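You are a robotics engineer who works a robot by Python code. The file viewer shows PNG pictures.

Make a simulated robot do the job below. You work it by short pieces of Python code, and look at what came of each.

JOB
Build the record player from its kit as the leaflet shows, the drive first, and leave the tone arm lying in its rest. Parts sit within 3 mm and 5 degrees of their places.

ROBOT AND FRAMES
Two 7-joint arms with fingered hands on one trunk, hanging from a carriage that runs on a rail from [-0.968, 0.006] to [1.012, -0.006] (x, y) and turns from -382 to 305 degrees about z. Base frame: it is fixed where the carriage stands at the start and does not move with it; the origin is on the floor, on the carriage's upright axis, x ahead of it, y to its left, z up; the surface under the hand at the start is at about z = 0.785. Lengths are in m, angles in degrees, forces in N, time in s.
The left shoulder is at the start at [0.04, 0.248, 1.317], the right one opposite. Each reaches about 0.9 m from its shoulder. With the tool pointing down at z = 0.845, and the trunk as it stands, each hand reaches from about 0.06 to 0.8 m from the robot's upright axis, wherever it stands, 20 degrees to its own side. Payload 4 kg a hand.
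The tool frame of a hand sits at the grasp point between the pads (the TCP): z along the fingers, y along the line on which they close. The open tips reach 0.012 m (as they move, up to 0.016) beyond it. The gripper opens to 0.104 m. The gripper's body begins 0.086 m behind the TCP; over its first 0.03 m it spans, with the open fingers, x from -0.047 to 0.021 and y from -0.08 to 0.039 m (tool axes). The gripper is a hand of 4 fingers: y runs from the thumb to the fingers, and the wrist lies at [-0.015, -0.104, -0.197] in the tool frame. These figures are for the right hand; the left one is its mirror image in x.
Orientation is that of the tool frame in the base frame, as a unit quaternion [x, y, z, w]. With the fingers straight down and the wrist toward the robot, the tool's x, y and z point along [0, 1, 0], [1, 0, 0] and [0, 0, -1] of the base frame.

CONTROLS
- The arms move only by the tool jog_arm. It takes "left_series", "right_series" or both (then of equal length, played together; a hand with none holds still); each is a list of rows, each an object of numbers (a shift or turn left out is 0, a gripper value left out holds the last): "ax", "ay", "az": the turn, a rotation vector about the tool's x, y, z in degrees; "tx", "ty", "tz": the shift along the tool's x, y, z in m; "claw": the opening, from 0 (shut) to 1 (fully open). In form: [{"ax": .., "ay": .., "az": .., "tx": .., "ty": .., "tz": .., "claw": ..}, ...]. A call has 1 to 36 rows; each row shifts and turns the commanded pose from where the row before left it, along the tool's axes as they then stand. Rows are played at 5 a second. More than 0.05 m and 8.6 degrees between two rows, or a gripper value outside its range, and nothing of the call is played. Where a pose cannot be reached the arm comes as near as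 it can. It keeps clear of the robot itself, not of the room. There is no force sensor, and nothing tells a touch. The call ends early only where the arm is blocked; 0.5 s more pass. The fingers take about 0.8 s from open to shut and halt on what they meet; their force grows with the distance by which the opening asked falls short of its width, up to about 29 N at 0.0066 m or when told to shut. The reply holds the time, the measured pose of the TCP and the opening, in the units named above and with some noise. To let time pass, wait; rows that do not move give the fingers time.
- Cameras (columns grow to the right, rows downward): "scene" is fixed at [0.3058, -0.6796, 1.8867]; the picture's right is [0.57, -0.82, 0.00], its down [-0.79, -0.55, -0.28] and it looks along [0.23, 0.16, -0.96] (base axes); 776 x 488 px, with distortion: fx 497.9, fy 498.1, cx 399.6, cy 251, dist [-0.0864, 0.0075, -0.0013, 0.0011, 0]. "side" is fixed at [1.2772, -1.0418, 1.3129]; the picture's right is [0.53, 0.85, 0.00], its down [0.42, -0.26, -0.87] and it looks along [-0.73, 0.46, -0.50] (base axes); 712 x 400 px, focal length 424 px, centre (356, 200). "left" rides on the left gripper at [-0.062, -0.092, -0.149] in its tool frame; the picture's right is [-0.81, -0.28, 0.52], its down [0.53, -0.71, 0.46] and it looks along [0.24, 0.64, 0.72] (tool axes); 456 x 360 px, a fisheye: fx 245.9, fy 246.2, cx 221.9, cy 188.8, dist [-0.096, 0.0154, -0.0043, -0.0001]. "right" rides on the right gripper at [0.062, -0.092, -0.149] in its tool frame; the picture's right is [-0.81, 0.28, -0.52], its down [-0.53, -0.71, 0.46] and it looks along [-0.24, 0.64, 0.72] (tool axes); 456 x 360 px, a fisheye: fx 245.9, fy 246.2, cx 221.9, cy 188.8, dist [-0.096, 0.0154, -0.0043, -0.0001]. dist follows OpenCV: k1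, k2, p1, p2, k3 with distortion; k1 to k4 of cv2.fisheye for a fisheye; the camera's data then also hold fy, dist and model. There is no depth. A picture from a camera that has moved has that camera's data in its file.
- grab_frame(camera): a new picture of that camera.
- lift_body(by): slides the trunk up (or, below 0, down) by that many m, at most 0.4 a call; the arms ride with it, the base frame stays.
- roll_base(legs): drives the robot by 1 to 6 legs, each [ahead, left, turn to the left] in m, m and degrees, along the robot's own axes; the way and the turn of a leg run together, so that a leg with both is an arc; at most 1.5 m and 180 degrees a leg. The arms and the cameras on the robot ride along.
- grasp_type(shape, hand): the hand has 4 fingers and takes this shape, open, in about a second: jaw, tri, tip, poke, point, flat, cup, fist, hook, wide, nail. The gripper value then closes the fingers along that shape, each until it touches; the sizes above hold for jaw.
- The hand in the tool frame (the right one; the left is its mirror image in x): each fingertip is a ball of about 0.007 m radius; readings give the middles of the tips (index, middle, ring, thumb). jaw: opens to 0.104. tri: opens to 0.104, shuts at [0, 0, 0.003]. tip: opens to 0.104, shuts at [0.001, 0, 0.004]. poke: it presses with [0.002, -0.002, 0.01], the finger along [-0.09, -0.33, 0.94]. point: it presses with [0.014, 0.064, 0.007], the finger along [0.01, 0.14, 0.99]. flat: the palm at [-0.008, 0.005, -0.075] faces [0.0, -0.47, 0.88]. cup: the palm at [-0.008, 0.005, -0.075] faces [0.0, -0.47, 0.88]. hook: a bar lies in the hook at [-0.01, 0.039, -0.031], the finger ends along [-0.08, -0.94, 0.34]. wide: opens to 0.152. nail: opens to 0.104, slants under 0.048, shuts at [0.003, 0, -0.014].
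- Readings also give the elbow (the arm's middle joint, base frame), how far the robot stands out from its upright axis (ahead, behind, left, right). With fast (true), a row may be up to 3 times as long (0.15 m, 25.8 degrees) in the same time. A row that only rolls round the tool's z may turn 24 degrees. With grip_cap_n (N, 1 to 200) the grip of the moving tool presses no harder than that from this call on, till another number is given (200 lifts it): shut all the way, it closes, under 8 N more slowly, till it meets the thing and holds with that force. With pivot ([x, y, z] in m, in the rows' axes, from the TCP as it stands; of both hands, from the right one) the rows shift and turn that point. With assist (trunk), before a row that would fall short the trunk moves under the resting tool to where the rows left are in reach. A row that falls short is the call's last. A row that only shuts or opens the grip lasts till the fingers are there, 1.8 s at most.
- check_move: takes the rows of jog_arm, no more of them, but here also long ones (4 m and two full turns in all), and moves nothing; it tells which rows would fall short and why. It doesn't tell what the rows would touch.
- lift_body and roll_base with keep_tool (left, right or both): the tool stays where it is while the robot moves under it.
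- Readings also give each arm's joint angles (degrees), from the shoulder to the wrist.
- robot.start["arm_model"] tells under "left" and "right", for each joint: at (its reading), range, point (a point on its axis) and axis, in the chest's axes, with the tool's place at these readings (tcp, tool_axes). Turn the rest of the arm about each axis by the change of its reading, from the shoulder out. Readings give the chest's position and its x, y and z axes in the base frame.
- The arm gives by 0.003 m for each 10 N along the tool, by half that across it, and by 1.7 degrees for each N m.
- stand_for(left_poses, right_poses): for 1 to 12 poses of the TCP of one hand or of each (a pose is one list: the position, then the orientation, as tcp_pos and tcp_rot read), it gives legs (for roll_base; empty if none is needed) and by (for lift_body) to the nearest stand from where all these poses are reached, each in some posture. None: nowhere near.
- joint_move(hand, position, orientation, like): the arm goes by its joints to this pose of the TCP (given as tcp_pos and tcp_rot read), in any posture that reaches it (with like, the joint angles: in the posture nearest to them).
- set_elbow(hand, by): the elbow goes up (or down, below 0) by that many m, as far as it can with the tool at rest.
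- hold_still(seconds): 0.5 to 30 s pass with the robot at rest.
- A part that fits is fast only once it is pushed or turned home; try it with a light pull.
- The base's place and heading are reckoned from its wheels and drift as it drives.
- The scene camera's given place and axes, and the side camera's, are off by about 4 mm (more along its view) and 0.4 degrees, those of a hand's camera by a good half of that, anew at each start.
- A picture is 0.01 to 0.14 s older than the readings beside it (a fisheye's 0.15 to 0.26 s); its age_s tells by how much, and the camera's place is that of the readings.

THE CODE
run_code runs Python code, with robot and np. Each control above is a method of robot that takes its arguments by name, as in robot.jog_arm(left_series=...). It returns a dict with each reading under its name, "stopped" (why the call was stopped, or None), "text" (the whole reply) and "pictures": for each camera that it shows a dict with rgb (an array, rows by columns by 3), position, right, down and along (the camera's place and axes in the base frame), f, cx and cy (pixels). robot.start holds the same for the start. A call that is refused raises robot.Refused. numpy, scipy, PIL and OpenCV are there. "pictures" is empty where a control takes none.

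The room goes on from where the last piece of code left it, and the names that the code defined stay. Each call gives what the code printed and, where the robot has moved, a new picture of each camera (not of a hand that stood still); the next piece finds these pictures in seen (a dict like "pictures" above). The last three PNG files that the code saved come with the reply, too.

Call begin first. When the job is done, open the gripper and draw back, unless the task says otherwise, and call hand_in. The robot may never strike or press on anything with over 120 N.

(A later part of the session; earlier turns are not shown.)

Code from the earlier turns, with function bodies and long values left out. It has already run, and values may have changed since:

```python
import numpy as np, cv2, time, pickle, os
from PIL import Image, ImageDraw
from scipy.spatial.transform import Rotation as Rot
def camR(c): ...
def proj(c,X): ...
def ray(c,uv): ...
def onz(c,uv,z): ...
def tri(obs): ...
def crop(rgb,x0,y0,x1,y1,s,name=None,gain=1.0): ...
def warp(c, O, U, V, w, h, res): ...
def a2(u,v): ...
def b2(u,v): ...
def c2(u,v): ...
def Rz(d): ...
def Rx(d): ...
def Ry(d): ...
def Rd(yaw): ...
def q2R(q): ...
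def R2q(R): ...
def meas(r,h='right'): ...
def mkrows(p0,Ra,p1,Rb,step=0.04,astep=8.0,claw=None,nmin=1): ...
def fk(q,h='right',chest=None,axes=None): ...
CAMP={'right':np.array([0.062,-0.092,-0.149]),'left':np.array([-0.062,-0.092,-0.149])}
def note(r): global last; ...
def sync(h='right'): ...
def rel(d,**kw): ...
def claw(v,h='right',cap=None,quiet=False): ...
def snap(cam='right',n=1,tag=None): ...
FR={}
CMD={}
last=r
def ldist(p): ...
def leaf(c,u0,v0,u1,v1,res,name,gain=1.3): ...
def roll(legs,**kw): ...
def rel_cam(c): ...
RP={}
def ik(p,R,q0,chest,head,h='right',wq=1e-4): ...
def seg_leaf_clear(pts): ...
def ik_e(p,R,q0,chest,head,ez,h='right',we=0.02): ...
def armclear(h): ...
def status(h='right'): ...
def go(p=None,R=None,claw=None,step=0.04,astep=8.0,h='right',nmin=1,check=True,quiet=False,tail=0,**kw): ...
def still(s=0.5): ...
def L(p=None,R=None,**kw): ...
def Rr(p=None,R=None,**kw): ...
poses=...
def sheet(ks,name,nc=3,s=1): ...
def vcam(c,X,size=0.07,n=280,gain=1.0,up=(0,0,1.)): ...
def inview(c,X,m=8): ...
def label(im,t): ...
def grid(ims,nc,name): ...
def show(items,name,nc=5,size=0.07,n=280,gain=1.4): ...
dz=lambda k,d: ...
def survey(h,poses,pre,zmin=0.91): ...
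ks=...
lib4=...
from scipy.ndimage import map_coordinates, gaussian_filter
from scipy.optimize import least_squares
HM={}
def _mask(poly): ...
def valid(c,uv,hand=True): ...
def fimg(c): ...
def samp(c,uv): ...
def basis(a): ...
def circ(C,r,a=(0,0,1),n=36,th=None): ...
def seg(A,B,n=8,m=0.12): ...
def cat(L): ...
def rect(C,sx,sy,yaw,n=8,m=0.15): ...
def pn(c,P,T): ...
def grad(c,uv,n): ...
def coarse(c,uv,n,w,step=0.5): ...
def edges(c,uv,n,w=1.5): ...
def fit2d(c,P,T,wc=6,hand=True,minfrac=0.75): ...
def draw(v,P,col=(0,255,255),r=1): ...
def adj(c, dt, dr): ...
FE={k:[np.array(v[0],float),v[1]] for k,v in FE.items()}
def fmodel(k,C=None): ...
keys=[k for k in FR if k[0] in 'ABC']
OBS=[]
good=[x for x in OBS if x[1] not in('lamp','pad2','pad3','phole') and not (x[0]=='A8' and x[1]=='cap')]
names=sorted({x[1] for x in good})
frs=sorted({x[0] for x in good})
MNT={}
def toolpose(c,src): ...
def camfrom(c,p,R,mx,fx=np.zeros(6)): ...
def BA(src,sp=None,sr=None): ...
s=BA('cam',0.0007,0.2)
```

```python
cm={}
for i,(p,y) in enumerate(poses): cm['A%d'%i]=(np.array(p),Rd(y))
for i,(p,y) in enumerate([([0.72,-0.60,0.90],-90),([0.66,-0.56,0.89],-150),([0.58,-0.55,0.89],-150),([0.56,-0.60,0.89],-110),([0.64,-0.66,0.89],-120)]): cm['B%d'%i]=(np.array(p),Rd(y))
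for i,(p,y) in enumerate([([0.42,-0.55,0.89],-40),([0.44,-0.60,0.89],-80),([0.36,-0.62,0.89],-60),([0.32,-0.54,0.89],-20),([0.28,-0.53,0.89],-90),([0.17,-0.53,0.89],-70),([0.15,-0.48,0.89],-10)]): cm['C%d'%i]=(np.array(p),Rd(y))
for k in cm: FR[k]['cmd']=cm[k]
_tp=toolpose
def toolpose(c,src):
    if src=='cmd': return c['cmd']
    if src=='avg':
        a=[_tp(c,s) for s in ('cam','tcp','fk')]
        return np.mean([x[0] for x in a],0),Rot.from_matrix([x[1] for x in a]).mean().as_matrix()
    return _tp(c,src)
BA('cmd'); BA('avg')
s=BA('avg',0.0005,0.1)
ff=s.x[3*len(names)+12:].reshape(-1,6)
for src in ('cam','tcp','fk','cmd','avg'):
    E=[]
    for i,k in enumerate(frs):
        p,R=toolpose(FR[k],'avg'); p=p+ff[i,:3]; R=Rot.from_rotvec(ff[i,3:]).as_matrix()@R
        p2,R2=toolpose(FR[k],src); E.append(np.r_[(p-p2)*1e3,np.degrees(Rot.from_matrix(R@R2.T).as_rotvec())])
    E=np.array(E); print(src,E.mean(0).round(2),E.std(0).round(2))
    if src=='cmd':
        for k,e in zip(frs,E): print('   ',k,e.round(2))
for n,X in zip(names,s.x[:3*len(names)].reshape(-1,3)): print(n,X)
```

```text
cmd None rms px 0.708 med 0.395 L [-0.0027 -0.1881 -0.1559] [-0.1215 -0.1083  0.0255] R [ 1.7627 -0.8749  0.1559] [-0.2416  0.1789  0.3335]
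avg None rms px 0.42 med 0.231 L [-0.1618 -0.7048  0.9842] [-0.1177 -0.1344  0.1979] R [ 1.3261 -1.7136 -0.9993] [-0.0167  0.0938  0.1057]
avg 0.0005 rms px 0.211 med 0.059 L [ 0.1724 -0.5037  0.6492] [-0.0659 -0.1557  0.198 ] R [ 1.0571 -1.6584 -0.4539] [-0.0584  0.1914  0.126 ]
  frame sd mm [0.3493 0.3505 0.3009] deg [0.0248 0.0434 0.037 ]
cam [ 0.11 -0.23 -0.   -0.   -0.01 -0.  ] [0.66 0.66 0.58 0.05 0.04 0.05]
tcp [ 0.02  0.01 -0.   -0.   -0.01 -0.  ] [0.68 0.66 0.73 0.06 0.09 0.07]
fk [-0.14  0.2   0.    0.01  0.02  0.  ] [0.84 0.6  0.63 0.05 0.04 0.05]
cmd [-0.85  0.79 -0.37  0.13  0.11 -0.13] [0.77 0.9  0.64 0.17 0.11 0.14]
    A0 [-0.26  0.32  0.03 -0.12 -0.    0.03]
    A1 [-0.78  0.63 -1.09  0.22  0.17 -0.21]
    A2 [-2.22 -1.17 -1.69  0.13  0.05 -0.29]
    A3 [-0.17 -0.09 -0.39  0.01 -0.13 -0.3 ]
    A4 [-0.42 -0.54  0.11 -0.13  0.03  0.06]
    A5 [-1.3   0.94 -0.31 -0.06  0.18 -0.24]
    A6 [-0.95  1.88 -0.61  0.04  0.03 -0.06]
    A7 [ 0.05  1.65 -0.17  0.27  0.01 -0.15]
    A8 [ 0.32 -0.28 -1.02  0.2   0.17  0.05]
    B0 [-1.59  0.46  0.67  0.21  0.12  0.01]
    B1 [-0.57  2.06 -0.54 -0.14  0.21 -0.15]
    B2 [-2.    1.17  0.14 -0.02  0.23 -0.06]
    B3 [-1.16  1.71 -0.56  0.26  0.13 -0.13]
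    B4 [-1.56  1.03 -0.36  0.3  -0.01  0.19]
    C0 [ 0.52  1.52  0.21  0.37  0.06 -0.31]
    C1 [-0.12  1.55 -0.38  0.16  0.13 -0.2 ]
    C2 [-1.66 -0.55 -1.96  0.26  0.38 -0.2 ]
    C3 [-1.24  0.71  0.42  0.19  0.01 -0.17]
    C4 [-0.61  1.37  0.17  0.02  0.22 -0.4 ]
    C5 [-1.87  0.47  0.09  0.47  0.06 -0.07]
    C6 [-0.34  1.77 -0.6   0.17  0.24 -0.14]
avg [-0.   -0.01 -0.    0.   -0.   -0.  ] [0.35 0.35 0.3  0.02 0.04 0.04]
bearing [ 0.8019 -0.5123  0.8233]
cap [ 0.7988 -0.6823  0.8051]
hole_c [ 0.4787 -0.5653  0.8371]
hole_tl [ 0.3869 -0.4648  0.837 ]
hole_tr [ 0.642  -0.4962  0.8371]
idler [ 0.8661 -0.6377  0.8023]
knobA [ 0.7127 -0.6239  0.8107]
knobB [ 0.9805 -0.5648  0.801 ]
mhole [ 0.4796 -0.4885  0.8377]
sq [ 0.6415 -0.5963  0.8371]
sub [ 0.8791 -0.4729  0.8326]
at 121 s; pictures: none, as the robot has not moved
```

```python
m_=s.x[3*len(names):3*len(names)+12]; MX={'left':m_[:6].copy(),'right':m_[6:].copy()}
for n,X in zip(names,s.x[:3*len(names)].reshape(-1,3)): FE[n][0]=X.copy()
for i,k in enumerate(frs):
    c=FR[k]; p,R=toolpose(c,'avg'); d=camfrom(c,p,R,MX[c['cam']],ff[i]); c['raw']={a:c[a] for a in('position','right','down','along')}
    c['avg']=(p,R); c['tool']=(p+ff[i,:3],Rot.from_rotvec(ff[i,3:]).as_matrix()@R)
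    for a in('position','right','down','along'): c[a]=d[a]
lib5=r'''
def occl(P,o,cyls,eps=0.0003,L=0.08):
    d=o-P; d/=np.linalg.norm(d,axis=1,keepdims=True); t=np.arange(0.0006,L,0.0005)
    Q=P[:,None]+t[None,:,None]*d[:,None]; hid=np.zeros(len(P),bool)
    for cy in cyls:
        if len(cy)==2:
            hid|=(np.linalg.norm(Q-cy[0],axis=-1)<cy[1]).any(1); continue
        B,a,z0,z1,r=cy; q=Q-B; z=q@a; rr=np.linalg.norm(q-z[...,None]*a,axis=-1)
        hid|=((z>z0+eps*0.3)&(z<z1-eps*0.3)&(rr<r-eps)).any(1)
    return hid
def rev(c,B,a,segs,rings=(),dens=0.0015,other=(),struct=None):
    # segs: (z0,z1,r) along the axis a from B. rings: (z,r) extra circles. Returns P,T, struct (to rebuild with the same sampling)
    a=np.asarray(a,float); a=a/np.linalg.norm(a); B=np.asarray(B,float); o=np.asarray(c['position']); L=[]
    ns=[] if struct is None else list(struct[0]); k=[0]
    def N(l):
        if struct is None: ns.append(int(np.clip(l/dens,3,60)))
        k[0]+=1; return ns[k[0]-1]
    for z0,z1,r in segs:
        for z in (z0,z1): L.append(circ(B+z*a,r,a,N(2*np.pi*r)))
        w=o-B; w=w-a*(w@a); dd=np.linalg.norm(w); w/=dd; s=np.cross(a,w); ca=min(r/dd,0.99); sa=np.sqrt(1-ca*ca)
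        for sg in (1,-1):
            e=r*(ca*w+sg*sa*s); L.append(seg(B+z0*a+e,B+z1*a+e,N(abs(z1-z0)),0.1))
    for z,r in rings: L.append(circ(B+z*a,r,a,N(2*np.pi*r)))
    P,T=cat(L)
    if struct is None:
        keep=~occl(P,o,[(B,a,z0,z1,r) for z0,z1,r in segs]+list(other)); struct=(ns,keep)
    return P[struct[1]],T[struct[1]],struct
def box(c,C,sx,sy,sz,R,dens=0.002,other=(),struct=None):
    # C: centre. visible edges only
    o=R.T@(np.asarray(c['position'])-C); h=np.array([sx,sy,sz])/2; L=[]; st=[] if struct is None else struct[0]
    if struct is None:
        for ax in range(3):
            b,d=[i for i in range(3) if i!=ax]
            for s1 in(1,-1):
                for s2 in(1,-1):
                    if o[b]*s1>h[b] or o[d]*s2>h[d]: st.append((ax,b,d,s1,s2,int(np.clip(2*h[ax]/dens,3,40))))
    for ax,b,d,s1,s2,n in st:
        A=np.zeros(3); A[b]=s1*h[b]; A[d]=s2*h[d]; Bq=A.copy(); A[ax]=-h[ax]; Bq[ax]=h[ax]
        L.append(seg(C+R@A,C+R@Bq,n,0.1))
    P,T=cat(L)
    if struct is None: struct=(st,~occl(P,np.asarray(c['position']),list(other)) if len(other) else np.ones(len(P),bool))
    return P[struct[1]],T[struct[1]],struct
def fit3d(model,x0,cams,sig,ws=(2.5,1.5,1.0,1.0),hand=True,filt=None,verbose=True,smin=6):
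    # model(c,x,struct)->P,T,struct ; sig: prior sd of each parameter
    x0=np.array(x0,float); x=x0.copy(); sig=np.array(sig,float)
    for w in ws:
        ob=[]
        for c in cams:
            P,T,stc=model(c,x,None); uv,n=pn(c,P,T); ok=valid(c,uv,hand)
            if filt is not None: ok&=filt(c,P)
            if ok.sum()<3: continue
            d,s,k=edges(c,uv[ok],n[ok],w); k&=s>smin; idx=np.where(ok)[0][k]
            if len(idx)<3: continue
            ob.append((c,stc,idx,uv[idx]+d[k,None]*n[idx],n[idx],np.clip(s[k]/25,0.2,1)))
        def f(z):
            xx=x0+z*sig
            return np.concatenate([((proj(c,model(c,xx,stc)[0][idx])-u)*n).sum(1)*wt/0.3 for c,stc,idx,u,n,wt in ob]+[z])
        sol=least_squares(f,(x-x0)/sig,loss='cauchy',f_scale=max(1.0,w*0.9),diff_step=None,x_scale=1.0,max_nfev=15); x=x0+sol.x*sig
    if verbose: print('  fit n',[len(o[2]) for o in ob],'med',round(np.median(abs(sol.fun[:-len(x)]))*0.3,3))
    return x
def over(model,x,cams,X,size=0.06,n=280,gain=1.4,tags=None,both=False):
    ims=[]
    for i,c in enumerate(cams):
        v=vcam(c,X,size,n,gain)
        if both: ims.append(v['rgb'].copy())
        P=model(c,x,None)[0]; draw(v,P); ims.append(label(v['rgb'],tags[i] if tags else ''))
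    return ims
'''
open('lib5.py','w').write(lib5); exec(lib5)
Z=np.array([0,0,1.]); mm=1e-3
def F(ks): return [FR[k] for k in ks.split()]
ims=[]
# bearing: x,y,ztop, r_flange, h_flange, r_stem, total h, r_bore
mb=lambda c,x,st: rev(c,x[:3],Z,[(-x[4],0,x[3]),(-x[6],-x[4],x[5])],[(0,x[7])],struct=st)
ks='A0 A3 A4 A5 A8'; xb=fit3d(mb,[*FE['bearing'][0],.012,.010,.007,.030,.004],F(ks),[mm]*3+[2*mm]*5); print('bearing',xb); ims+=over(mb,xb,F(ks),xb[:3]-0.012*Z,tags=ks.split())
mm_=lambda c,x,st: box(c,x[:3]-Z*x[5]/2,x[3],x[4],x[5],Rz(x[6]),struct=st)
ks='A0 A2 A3 A5 B0'; xm=fit3d(mm_,[0.9075,-0.5755,0.820,.030,.030,.026,-3],F(ks),[3*mm]*6+[5],ws=(4,3,2,1.5,1,1)); print('motor',xm); ims+=over(mm_,xm,F(ks),xm[:3]-0.012*Z,tags=ks.split())
mi=lambda c,x,st: rev(c,x[:3],Z,[(-x[4],0,x[3])],[(0,x[5])],struct=st)
ks='A0 A1 A2 A3 A5'; xi=fit3d(mi,[*FE['idler'][0],.0165,.008,.0025],F(ks),[mm]*3+[2*mm]*3); print('idler',xi); ims+=over(mi,xi,F(ks),xi[:3]-0.004*Z,tags=ks.split())
ms=lambda c,x,st: rev(c,x[:3],Z,[(-x[4],0,x[3]),(0,x[6],x[5])],struct=st)
ks='A3 A4 A7 A8 A0'; xs=fit3d(ms,[*FE['sub'][0],.033,.010,.0035,.026],F(ks),[mm]*3+[2*mm]*4); print('sub',xs); ims+=over(ms,xs,F(ks),xs[:3],0.09,tags=ks.split())
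grid(ims,5,'a.png')
```

```text
fit n [91, 132, 107, 115, 107] med 0.131
bearing [ 0.8019 -0.5123  0.8233  0.012   0.0095  0.0074  0.0295  0.0041]
  fit n [119, 131, 124, 107, 119] med 0.232
motor [ 0.9106 -0.5769  0.8229  0.0313  0.0317  0.0289 -0.3602]
  fit n [104, 105, 106, 109, 103] med 0.126
idler [ 0.8662 -0.6377  0.8025  0.0165  0.0084  0.0026]
  fit n [149, 145, 156, 141, 105] med 0.267
sub [ 0.8791 -0.4729  0.8327  0.0342  0.0107  0.0033  0.0294]
at 121 s; pictures: a.png
```

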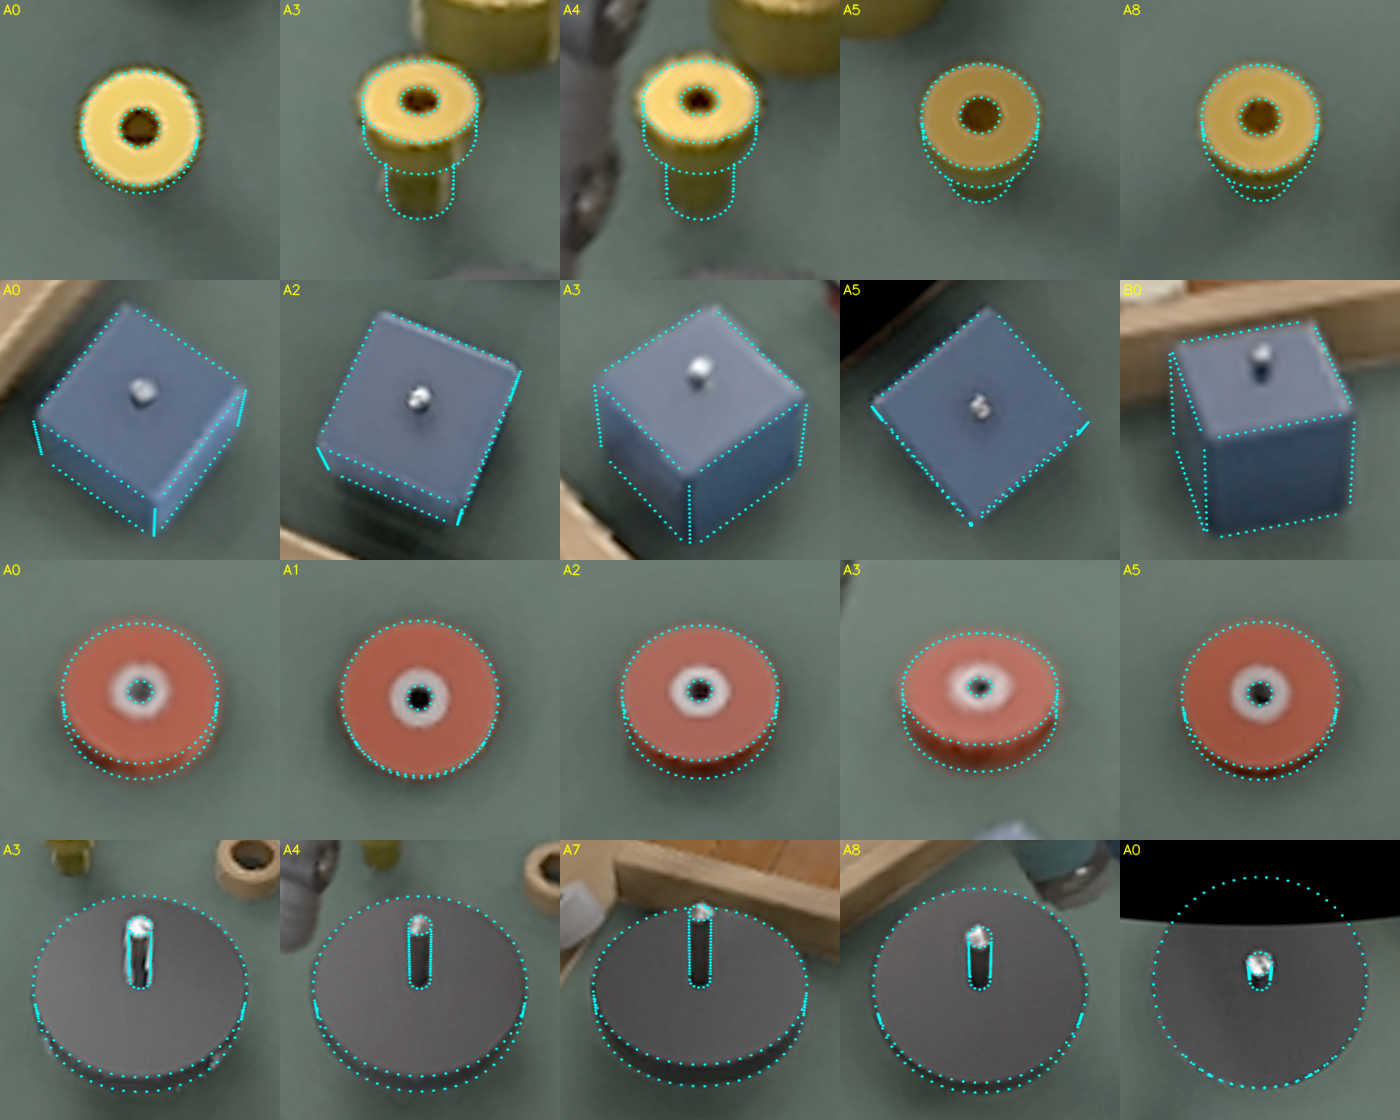

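```python
def vis(X,pre='ABC',dmax=0.33,m=12):
    return [k for k in keys if k[0] in pre and inview(FR[k],X,m) and np.linalg.norm(X-FR[k]['position'])<dmax and valid(FR[k],proj(FR[k],X)[None])[0]]
def near(X,n=5,pre='ABC'):
    ks=vis(X,pre); ks.sort(key=lambda k:np.linalg.norm(X-FR[k]['position'])); return ks[:n]
PT={}; ims=[]
mh=lambda c,x,st:(*circ(x[:3],x[3]),1)
for f in('hole_c','hole_tl','hole_tr'):
    ks=vis(FE[f][0]); x=fit3d(mh,[*FE[f][0],0.007],[FR[k] for k in ks],[mm]*4,verbose=False); print(f,x); PT[f]=x; FE[f]=[x[:3].copy(),x[3]]
mr=lambda c,x,st:(*rect(x[:3],x[3],x[4],x[5]),1)
for f,s_ in(('sq',0.01),('mhole',0.032)):
    ks=vis(FE[f][0]); x=fit3d(mr,[*FE[f][0],s_,s_,0],[FR[k] for k in ks],[mm]*5+[2],verbose=False); print(f,x); PT[f]=x
    ks=near(x[:3]); ims+=over(mr,x,[FR[k] for k in ks],x[:3],0.06 if s_>0.02 else 0.03,gain=1.8,tags=ks)
mp=lambda c,x,st: rev(c,np.r_[x[:2],0.837],Z,[(0,x[2],x[3]),(x[2],x[4],x[5])],struct=st,dens=0.001)
X=np.array([0.4794,-0.515,0.845]); ks=near(X,6); x=fit3d(mp,[0.4794,-0.515,0.011,0.005,0.021,0.002],[FR[k] for k in ks],[2*mm]*6); print('post',x); PT['post']=x; ims+=over(mp,x,[FR[k] for k in ks[:5]],X,0.04,gain=1.8,tags=ks)
mq=lambda c,x,st: rev(c,np.r_[x[:2],0.837],Z,[(0,x[2],x[3])],struct=st,dens=0.001)
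for f,X in(('pinA',[0.5795,-0.668,0.843]),('pinB',[0.388,-0.667,0.843])):
    X=np.array(X); ks=near(X,6); x=fit3d(mq,[*X[:2],0.012,0.0025],[FR[k] for k in ks],[2*mm]*3+[0.5*mm]); print(f,x); PT[f]=x; ims+=over(mq,x,[FR[k] for k in ks[:5]],X,0.03,gain=1.8,tags=ks)
grid(ims,5,'a.png')
ims=[]
mc=lambda c,x,st: rev(c,x[:3],Z,[(-x[4],0,x[3])],struct=st)
for f,X,r_,h_ in(('knobA',FE['knobA'][0],0.01,0.017),('knobB',FE['knobB'][0],0.01,0.017),('cap',FE['cap'][0],0.0075,0.012),('pad2',[0.741,-0.675,0.8015],0.009,0.008),('pulley',[0.9655,-0.634,0.795],0.006,0.011)):
    X=np.array(X); ks=near(X,5); x=fit3d(mc,[*X,r_,h_],[FR[k] for k in ks],[2*mm]*5); print(f,x); PT[f]=x; o=over(mc,x,[FR[k] for k in ks],X-h_/2*Z,0.04,gain=1.5,tags=ks); ims+=o+[np.zeros_like(o[0])]*(5-len(o))
grid(ims,5,'b.png')
```

```text
hole_c [ 0.4787 -0.5652  0.8371  0.0083]
hole_tl [ 0.3869 -0.4648  0.8371  0.0083]
hole_tr [ 0.642  -0.4962  0.8371  0.0084]
sq [ 0.6415 -0.5964  0.837   0.0107  0.0112 -0.6716]
mhole [ 0.4791 -0.4886  0.8368  0.0332  0.0331 -0.583 ]
  fit n [74, 67, 66, 57, 68, 69] med 0.365
post [ 0.48   -0.5138  0.0092  0.0038  0.0226  0.0017]
  fit n [46, 43, 45, 46, 45] med 0.241
pinA [ 0.5783 -0.6677  0.0105  0.0026]
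  fit n [43, 44] med 0.249
pinB [ 0.3862 -0.6666  0.0106  0.0025]
  fit n [90, 87, 83, 89, 85] med 0.148
knobA [ 0.7127 -0.6238  0.8109  0.0116  0.0185]
  fit n [88, 88, 94, 84, 81] med 0.167
knobB [ 0.9806 -0.5648  0.801   0.0119  0.0174]
  fit n [64, 60, 43, 62, 68] med 0.222
cap [ 0.7991 -0.6822  0.8046  0.0085  0.0115]
  fit n [77, 84, 81, 77, 85] med 0.147
pad2 [ 0.741  -0.6739  0.8022  0.0119  0.0087]
  fit n [28, 36, 23] med 0.202
pulley [ 0.9655 -0.6335  0.7946  0.0057  0.0058]
at 121 s; pictures: a.png, b.png
```

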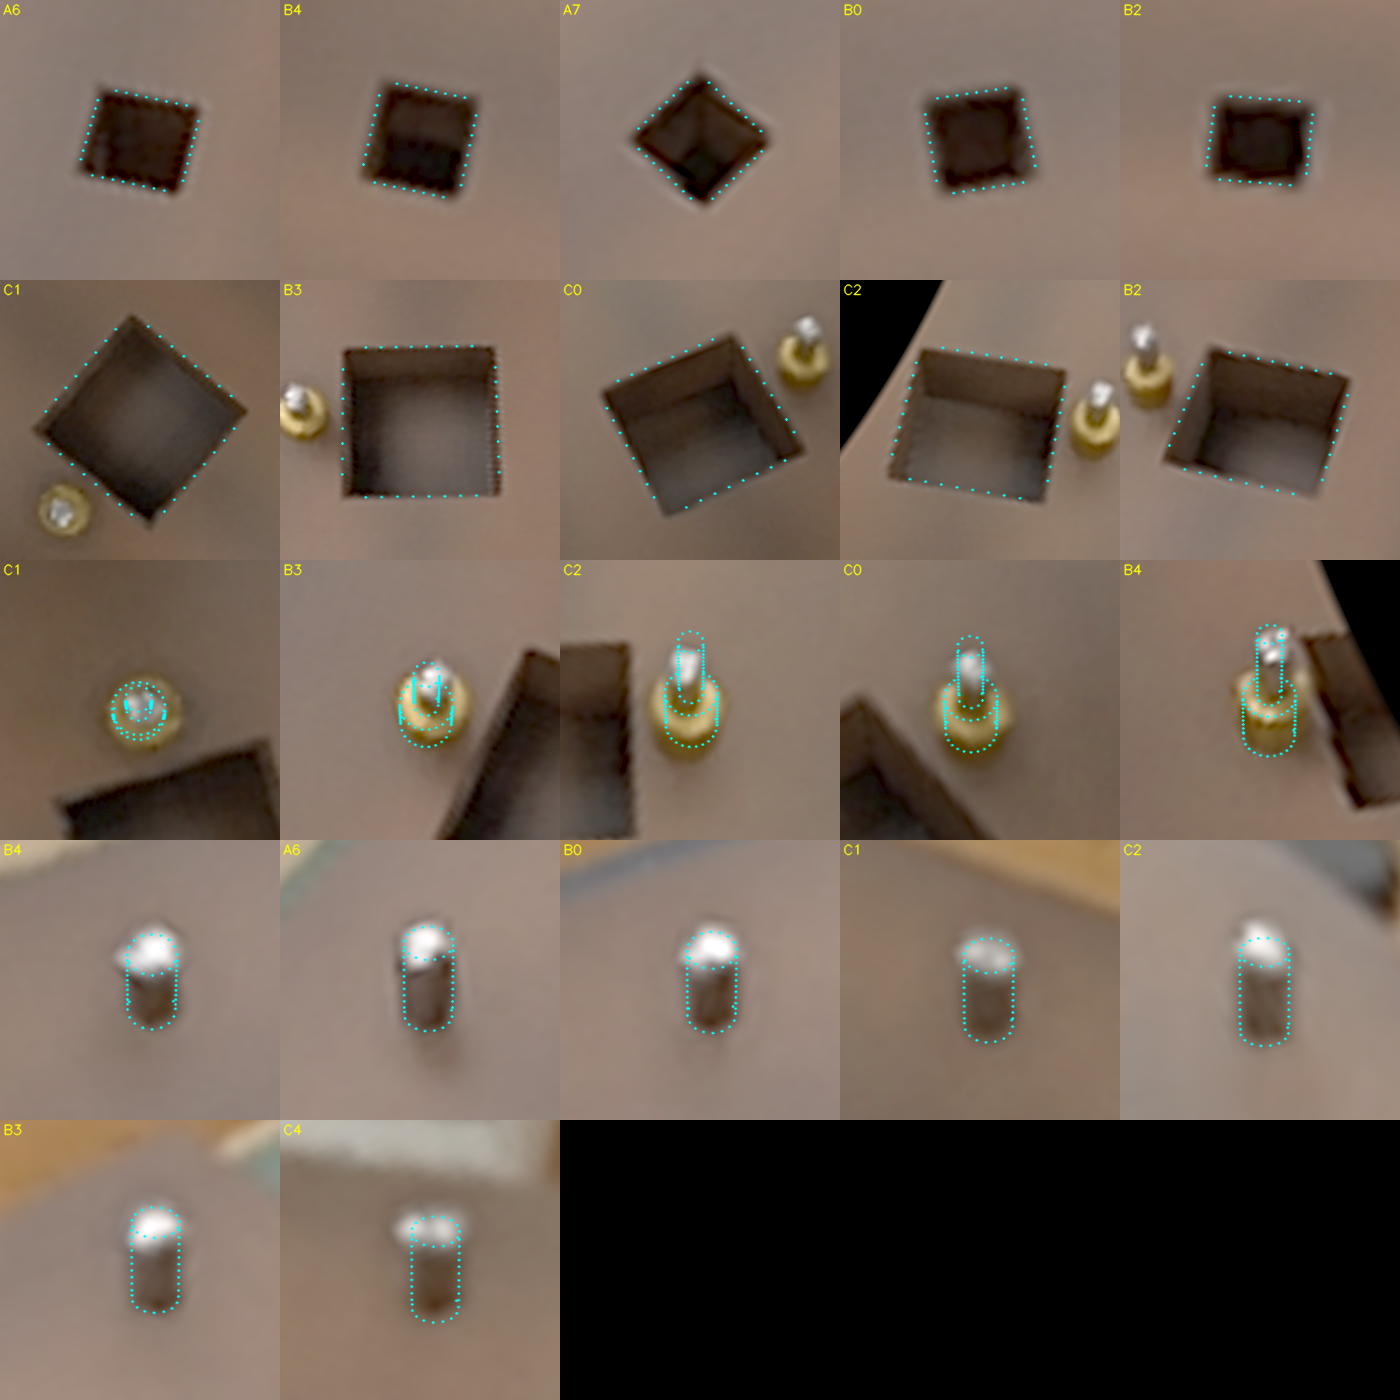

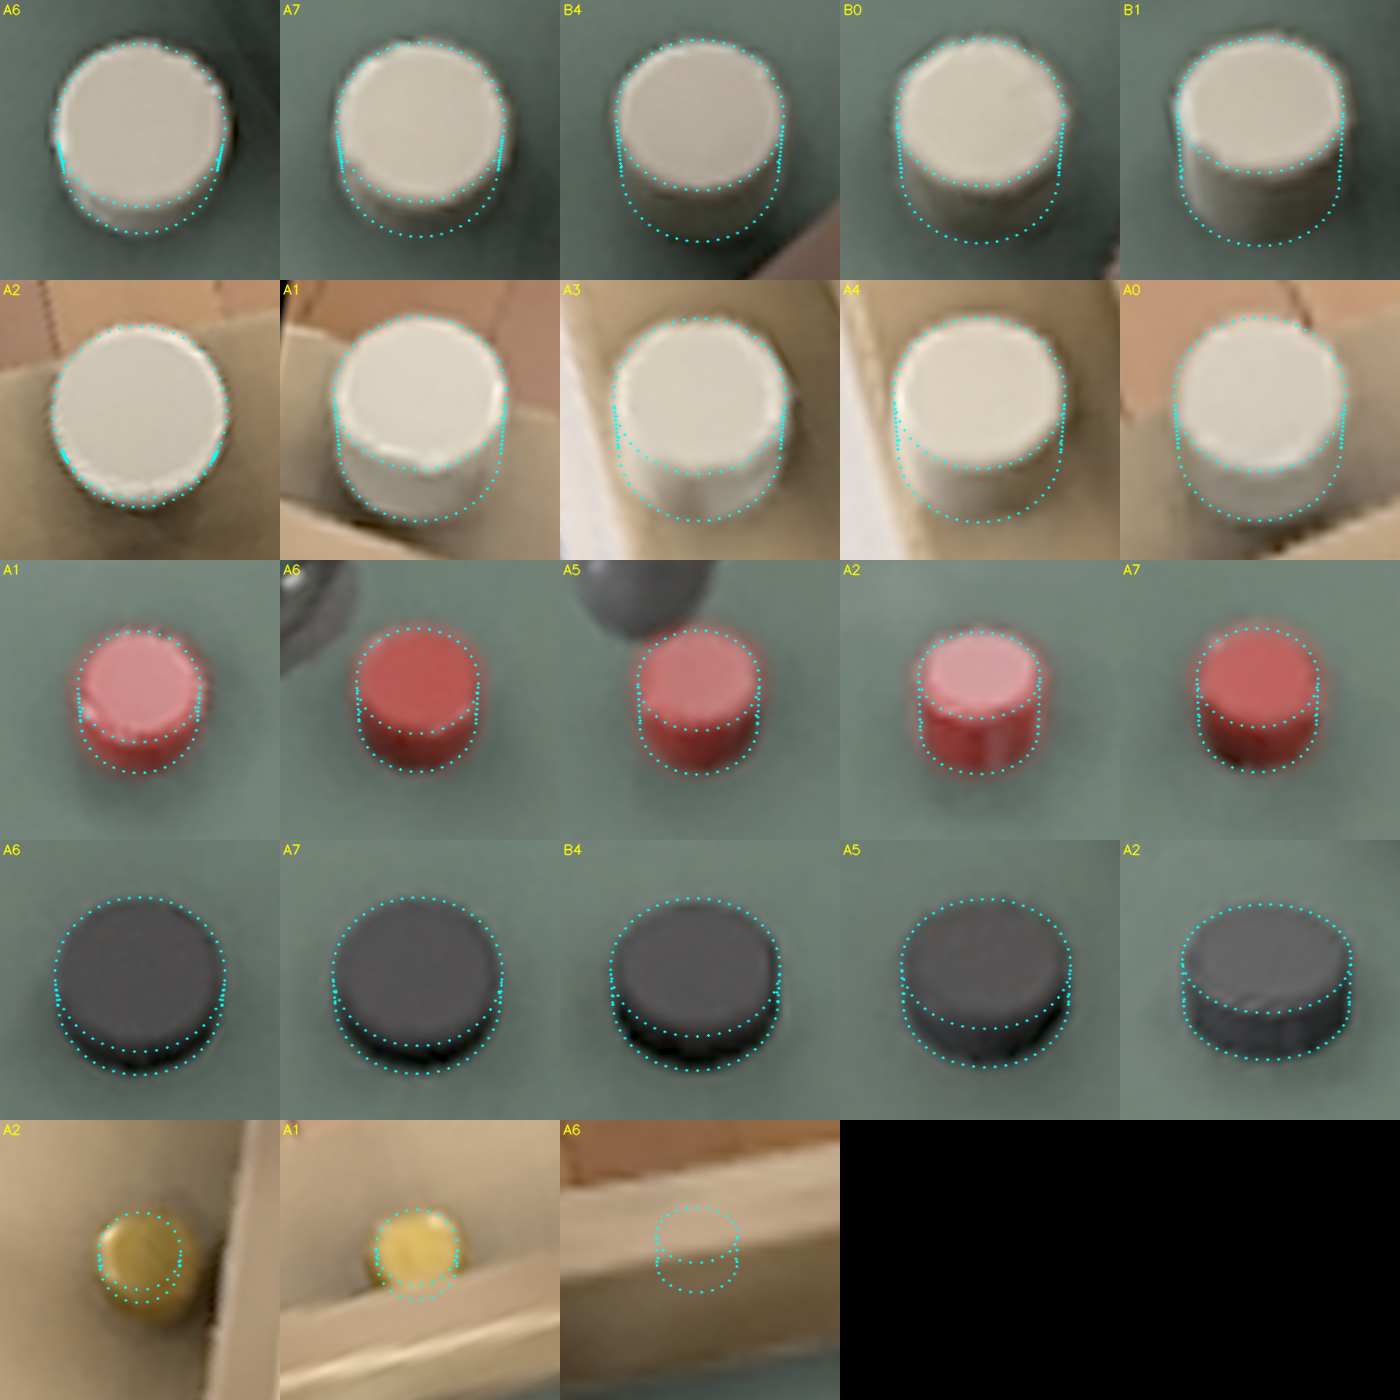

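```python
ZP=0.837
def plinth(c,x,st):
    return (*rect(np.r_[x[:2],ZP],x[2],x[3],x[4],n=40,m=0.03),1)
x=fit3d(plinth,[0.5225,-0.567,0.32,0.25,-0.4],F('B0 B1 B2 B3 B4 C0 C1 C2 C3 C4 A5 A6 A7'),[5*mm]*4+[1],ws=(6,4,3,2,1.5,1)); print('plinth',x); PT['plinth']=x
# top views for checking
def top(c,x0,y0,x1,y1,z,res,gain=1.4):
    a=warp(c,[x0,y1,z],[1,0,0],[0,-1,0],int((x1-x0)/res),int((y1-y0)/res),res)
    return (255*(a/255.)**(1/gain)).astype(np.uint8)
ims=over(plinth,x,F('B1 B3 C0 C3'),[0.52,-0.567,ZP],0.42,n=600)
grid(ims,2,'a.png')
show([('rim',[0.955,-0.64,0.795],['A1','A2','A4','A0'],0.16),('rim',[0.95,-0.42,0.795],['A3','A4','D0','S0'],0.12),('pad1',[0.643,-0.724,0.80],['A6','A5','B0','D0'],0.07)],'b.png',4,n=360)
```

```text
fit n [68, 113, 107, 86, 74, 132, 76, 96, 107, 83, 140, 38, 19] med 0.174
plinth [ 0.5238 -0.5657  0.3198  0.2498 -0.2476]
at 121 s; pictures: a.png, b.png
```

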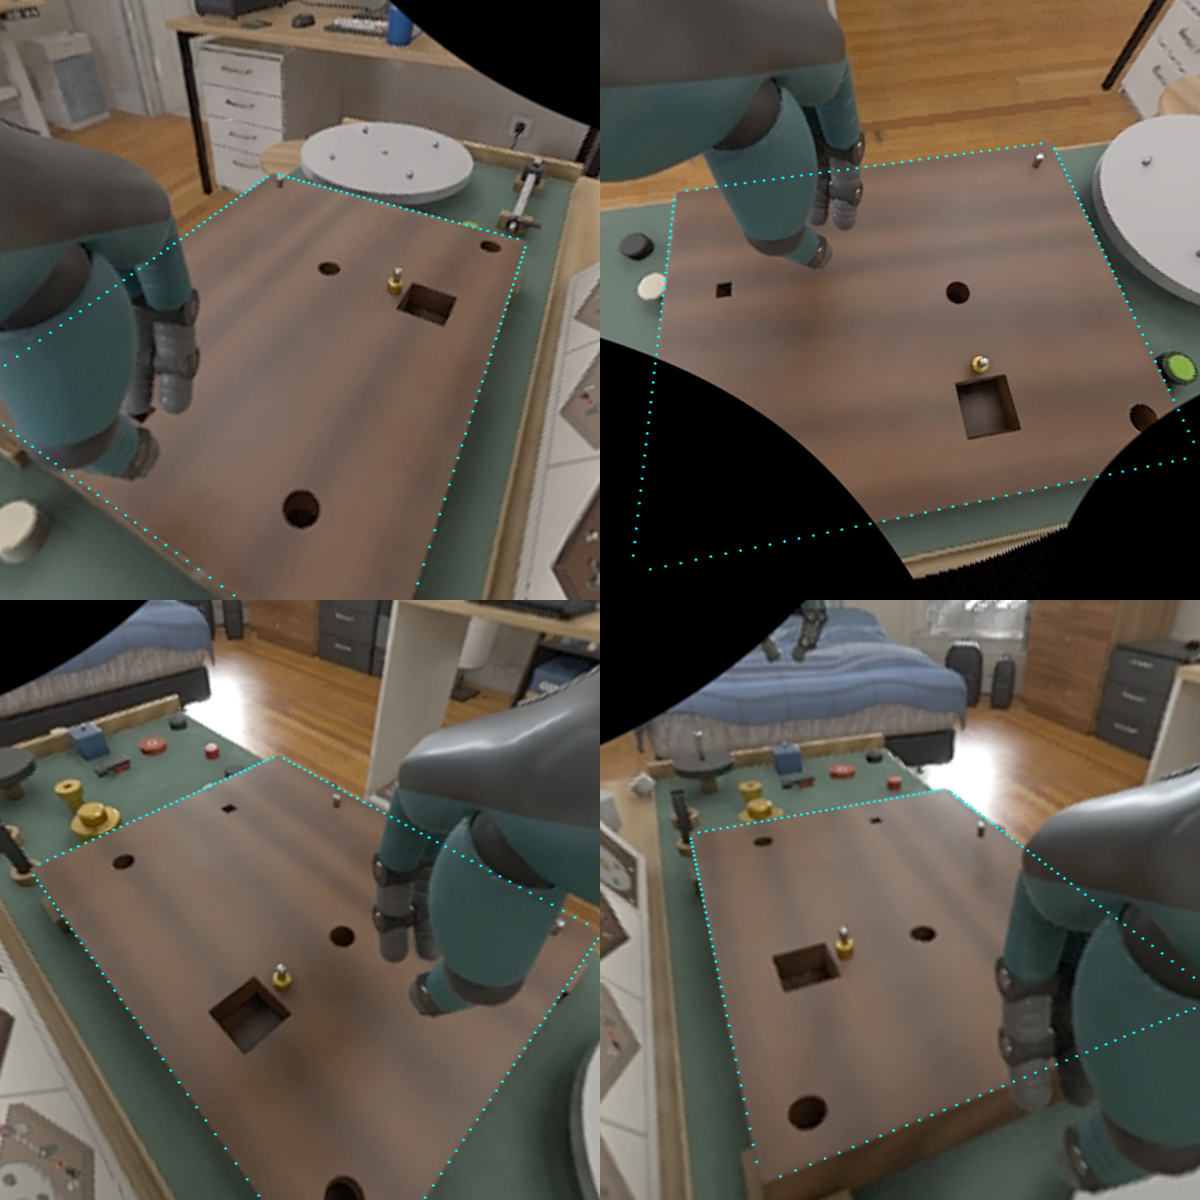

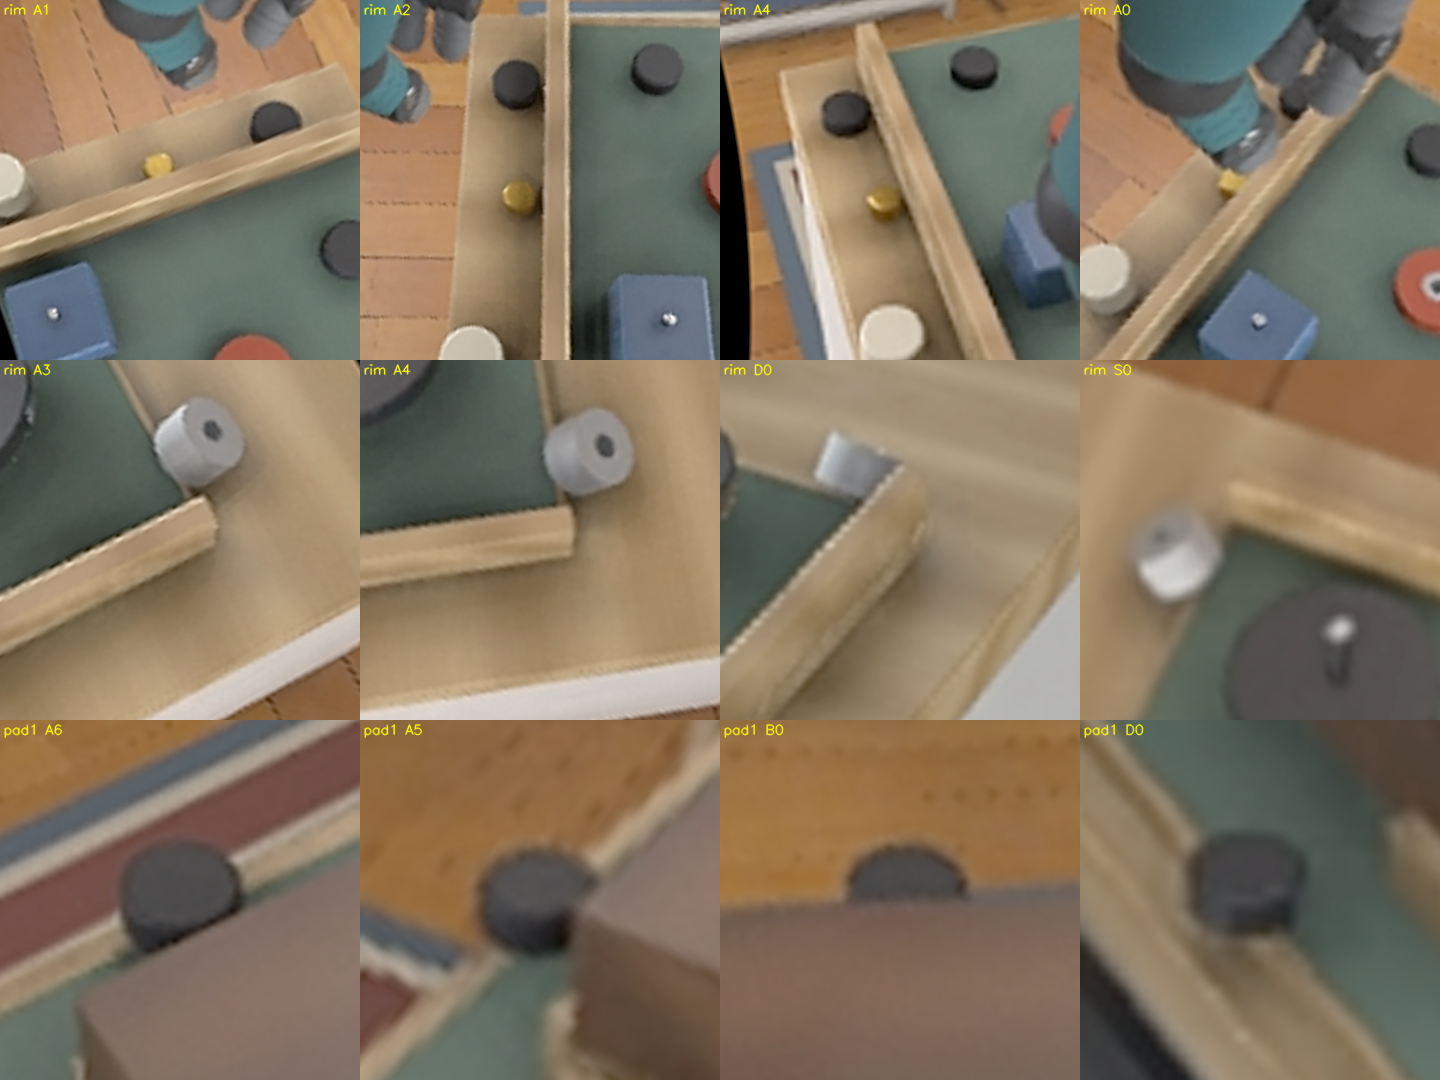

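```python
lib6=r'''
def handspheres(h,p,R,grow=0.0,tips=None):
    s=1 if h=='right' else -1
    tp=np.array(last[h+'_fingertips']) if tips is None else np.array(tips); out=[]
    def chain(pts,rs):
        for (a,b,ra,rb) in zip(pts[:-1],pts[1:],rs[:-1],rs[1:]):
            a=np.array(a);b=np.array(b); n=int(np.linalg.norm(b-a)/(0.7*min(ra,rb)))+2
            for t in np.linspace(0,1,n): out.append((p+R@(a+(b-a)*t),ra+(rb-ra)*t+grow))
    for t in tp[:3]:
        chain([t,(t[0],0.5*t[1]+0.03,min(-0.03,t[2])),(t[0],0.02,-0.085)],[0.0085,0.013,0.017])
    t=tp[3]; chain([t,(t[0],t[1]-0.022,-0.028),(0,-0.04,-0.08)],[0.0085,0.014,0.024])
    chain([(-0.012*s,0.0,-0.09),(-0.015*s,-0.104,-0.197),(-0.015*s,-0.16,-0.27)],[0.04,0.045,0.05])
    out.append((p+R@CAMP[h],0.03+grow))
    return out
def hidden(P,o,sph):
    if not len(sph): return np.zeros(len(P),bool)
    C=np.array([s[0] for s in sph]); r=np.array([s[1] for s in sph]); d=P-o; Ln=np.linalg.norm(d,axis=1); d=d/Ln[:,None]
    t=np.clip(d@(C-o).T,0,Ln[:,None]); dist=np.linalg.norm(o+t[...,None]*d[:,None]-C[None],axis=-1)
    return (dist<r[None]).any(1)
DRIFT=np.zeros(4)   # map = Rz(yaw)*(reading-PIV)+PIV+(dx,dy,dz)
PIV=np.array([0.55,-0.56,0.85])
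def tomap(p,R): Q=Rz(DRIFT[3]); return Q@(p-PIV)+PIV+DRIFT[:3],Q@R
def frommap(p,R): Q=Rz(-DRIFT[3]); return Q@(p-PIV-DRIFT[:3])+PIV,Q@R
def setcam(c,p,R):
    d=camfrom(c,p,R,MX[c['cam']])
    for a in('position','right','down','along'): c[a]=d[a]
    c['tool']=(p,R)
OCC=[]
def lmpoints(c,extra=()):
    h=c['cam']; oh='left' if h=='right' else 'right'; Ps=[];Ts=[];ids=[]
    for k,f in LM.items():
        P,T=f(c)[:2]
        if len(P)==0: continue
        Ps.append(P);Ts.append(T);ids+= [k]*len(P)
    P=np.vstack(Ps);T=np.vstack(Ts);ids=np.array(ids); o=c['position']
    ok=((P-o)@c['along']>0.03)&(np.linalg.norm(P-o,axis=1)<0.5)
    P,T,ids=P[ok],T[ok],ids[ok]
    sph=handspheres(oh,*tomap(*meas(c['read'],oh)),0.006,c['read'][oh+'_fingertips'])+handspheres(h,*c['tool'],0.004,c['read'][h+'_fingertips'])[:-12]+list(extra)+list(OCC)
    ok=valid(c,proj(c,P))&~hidden(P,o,sph)
    # below the plinth top and behind it
    d=P-o; t=(ZP-o[2])/d[:,2]; Q=o+t[:,None]*d
    ok&=~((P[:,2]<ZP-0.002)&(abs(Q[:,0]-PT['plinth'][0])<0.162)&(abs(Q[:,1]-PT['plinth'][1])<0.127))
    return P[ok],T[ok],ids[ok]
def locate(c,sp=0.00045,sr=0.06,ws=(2.0,1.2,1.0),extra=()):
    p0,R0_=c['avg']; setcam(c,p0,R0_); P,T,ids=lmpoints(c,extra); sig=np.array([sp]*3+[np.radians(sr)]*3); z=np.zeros(6)
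    def pose(z): x=z*sig; return p0+x[:3],Rot.from_rotvec(x[3:]).as_matrix()@R0_
    if len(P)<10: c['q']=(0,0); return c
    for w in ws:
        d_=camfrom(c,*pose(z),MX[c['cam']]); uv,n=pn(d_,P,T); d,s,k=edges(c,uv,n,w); k&=s>6
        u=uv[k]+d[k,None]*n[k]; wt=np.clip(s[k]/25,0.2,1)
        def f(z): return np.r_[((proj(camfrom(c,*pose(z),MX[c['cam']]),P[k])-u)*n[k]).sum(1)*wt/0.3,z*2]
        sol=least_squares(f,z,loss='cauchy',f_scale=max(1.0,w*0.9),max_nfev=15); z=sol.x
    setcam(c,*pose(z)); c['q']=(int(k.sum()),round(float(np.median(abs(sol.fun[:-6])))*0.3,2)); c['corr']=z*sig
    return c
NL=[0]
def look(h,wait=0.6,n=2,tag=None,extra=(),pr=True,**kw):
    if wait: still(wait)
    NL[0]+=1; c=snap(h,n,tag or '%s%d'%(h[0],NL[0])); c['tag']=tag or '%s%d'%(h[0],NL[0]); c['cmd']=tomap(*CMD[h])
    c['raw']={a:c[a] for a in('position','right','down','along')}
    c['avg']=tomap(*toolpose(c,'avg')); locate(c,extra=extra,**kw); p,R=c['tool']
    if pr: print(c['tag'],'tool',p,'-cmd',np.round((p-c['cmd'][0])*1e3,2),np.round(np.degrees(Rot.from_matrix(R@c['cmd'][1].T).as_rotvec()),2),'-avg',np.round((p-c['avg'][0])*1e3,2),'q',c['q'])
    return c
def lmview(c,s=2):
    v=dict(c); v['rgb']=cv2.resize(c['rgb'],None,fx=s,fy=s,interpolation=cv2.INTER_CUBIC); v['f']=c['f']*s; v['fy']=c['fy']*s; v['cx']=(c['cx']+.5)*s-.5; v['cy']=(c['cy']+.5)*s-.5
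    draw(v,lmpoints(c)[0]); return v['rgb']
def mgo(h,p=None,R=None,**kw):
    # move in map coordinates
    p0,R0_=tomap(*CMD[h]); p=p0 if p is None else np.array(p,float); R=R0_ if R is None else R
    return go(*frommap(p,R),h=h,**kw)
def mcmd(h): return tomap(*CMD[h])
def mrel(h,d,**kw): return mgo(h,mcmd(h)[0]+np.array(d,float),**kw)
'''
open('lib6.py','w').write(lib6); exec(lib6)
LM={}
def addlm(name,model,x): 
    x=np.array(x,float); LM[name]=lambda c: model(c,x,None)
for f in('hole_c','hole_tl','hole_tr'): addlm(f,mh,PT[f])
for f in('sq','mhole'): addlm(f,mr,PT[f])
addlm('plinth',plinth,PT['plinth'])
PT['bearing']=xb;PT['motor']=xm;PT['idler']=xi;PT['sub']=xs
addlm('bearing',mb,xb); addlm('idler',mi,xi); addlm('sub',ms,xs); addlm('motor',mm_,xm)
for f in('knobA','knobB','cap','pad2'): addlm(f,mc,PT[f])
X=np.array([0.8985,-0.6955,0.802]); ks=near(X,6); PT['pad3']=fit3d(mc,[*X,0.0119,0.0087],[FR[k] for k in ks],[2*mm]*5); print(PT['pad3']); addlm('pad3',mc,PT['pad3'])
mw=lambda c,x,st: rev(c,x[:3],Z,[(-x[4],0,x[3]),(0,x[6],x[5])],struct=st)
X=np.array([0.7375,-0.5095,0.815]); ks=near(X,8); PT['weight']=fit3d(mw,[*X,0.021,0.022,0.010,0.014],[FR[k] for k in ks],[3*mm]*7,ws=(4,3,2,1.5,1,1)); print(PT['weight']); addlm('weight',mw,PT['weight'])
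ims=over(mw,PT['weight'],[FR[k] for k in ks],X,0.07,tags=ks); grid(ims,4,'b.png')
claw(0.46,'left')
mgo('left',[0.9106,-0.5769,0.90],Rd(-90.4))
mgo('left',[0.9106,-0.5769,0.86],step=0.02)
c=look('left')
Image.fromarray(lmview(c)).save('a.png')
```

```text
fit n [83, 82, 83] med 0.136
[ 0.8999 -0.6955  0.8031  0.0119  0.0084]
  fit n [170, 169, 146, 174, 153, 157] med 0.292
[ 0.7391 -0.5099  0.8162  0.0213  0.0251  0.0097  0.0132]
w 0.0466 tips [[-0.0085, 0.0303, 0.0043], [0.009, 0.0312, 0.005], [0.0254, -0.0067, -0.0544], [0.0001, -0.0319, 0.0025]] 
L t 123.1 pos [ 0.9088 -0.5746  0.9014] err [-1.8  2.3  1.4] rot [ 0.3  0.2 -0.1] w 0.0467 q [84, 60, -117, 100, 39, -39, 72] chz 1.3136 elbz 1.2839 clr 0.279 
L t 123.9 pos [ 0.9105 -0.5768  0.8591] err [-0.1  0.1 -0.9] rot [ 0.3  0.2 -0.2] w 0.0467 q [79, 57, -117, 95, 34, -35, 77] chz 1.3157 elbz 1.2635 clr 0.266 
l1 tool [ 0.9103 -0.5772  0.8599] -cmd [-0.33 -0.28 -0.07] [ 0.31  0.19 -0.05] -avg [ 0.01 -0.23  0.14] q (887, 0.15)
at 124 s; pictures: scene, left, side, b.png, a.png
```

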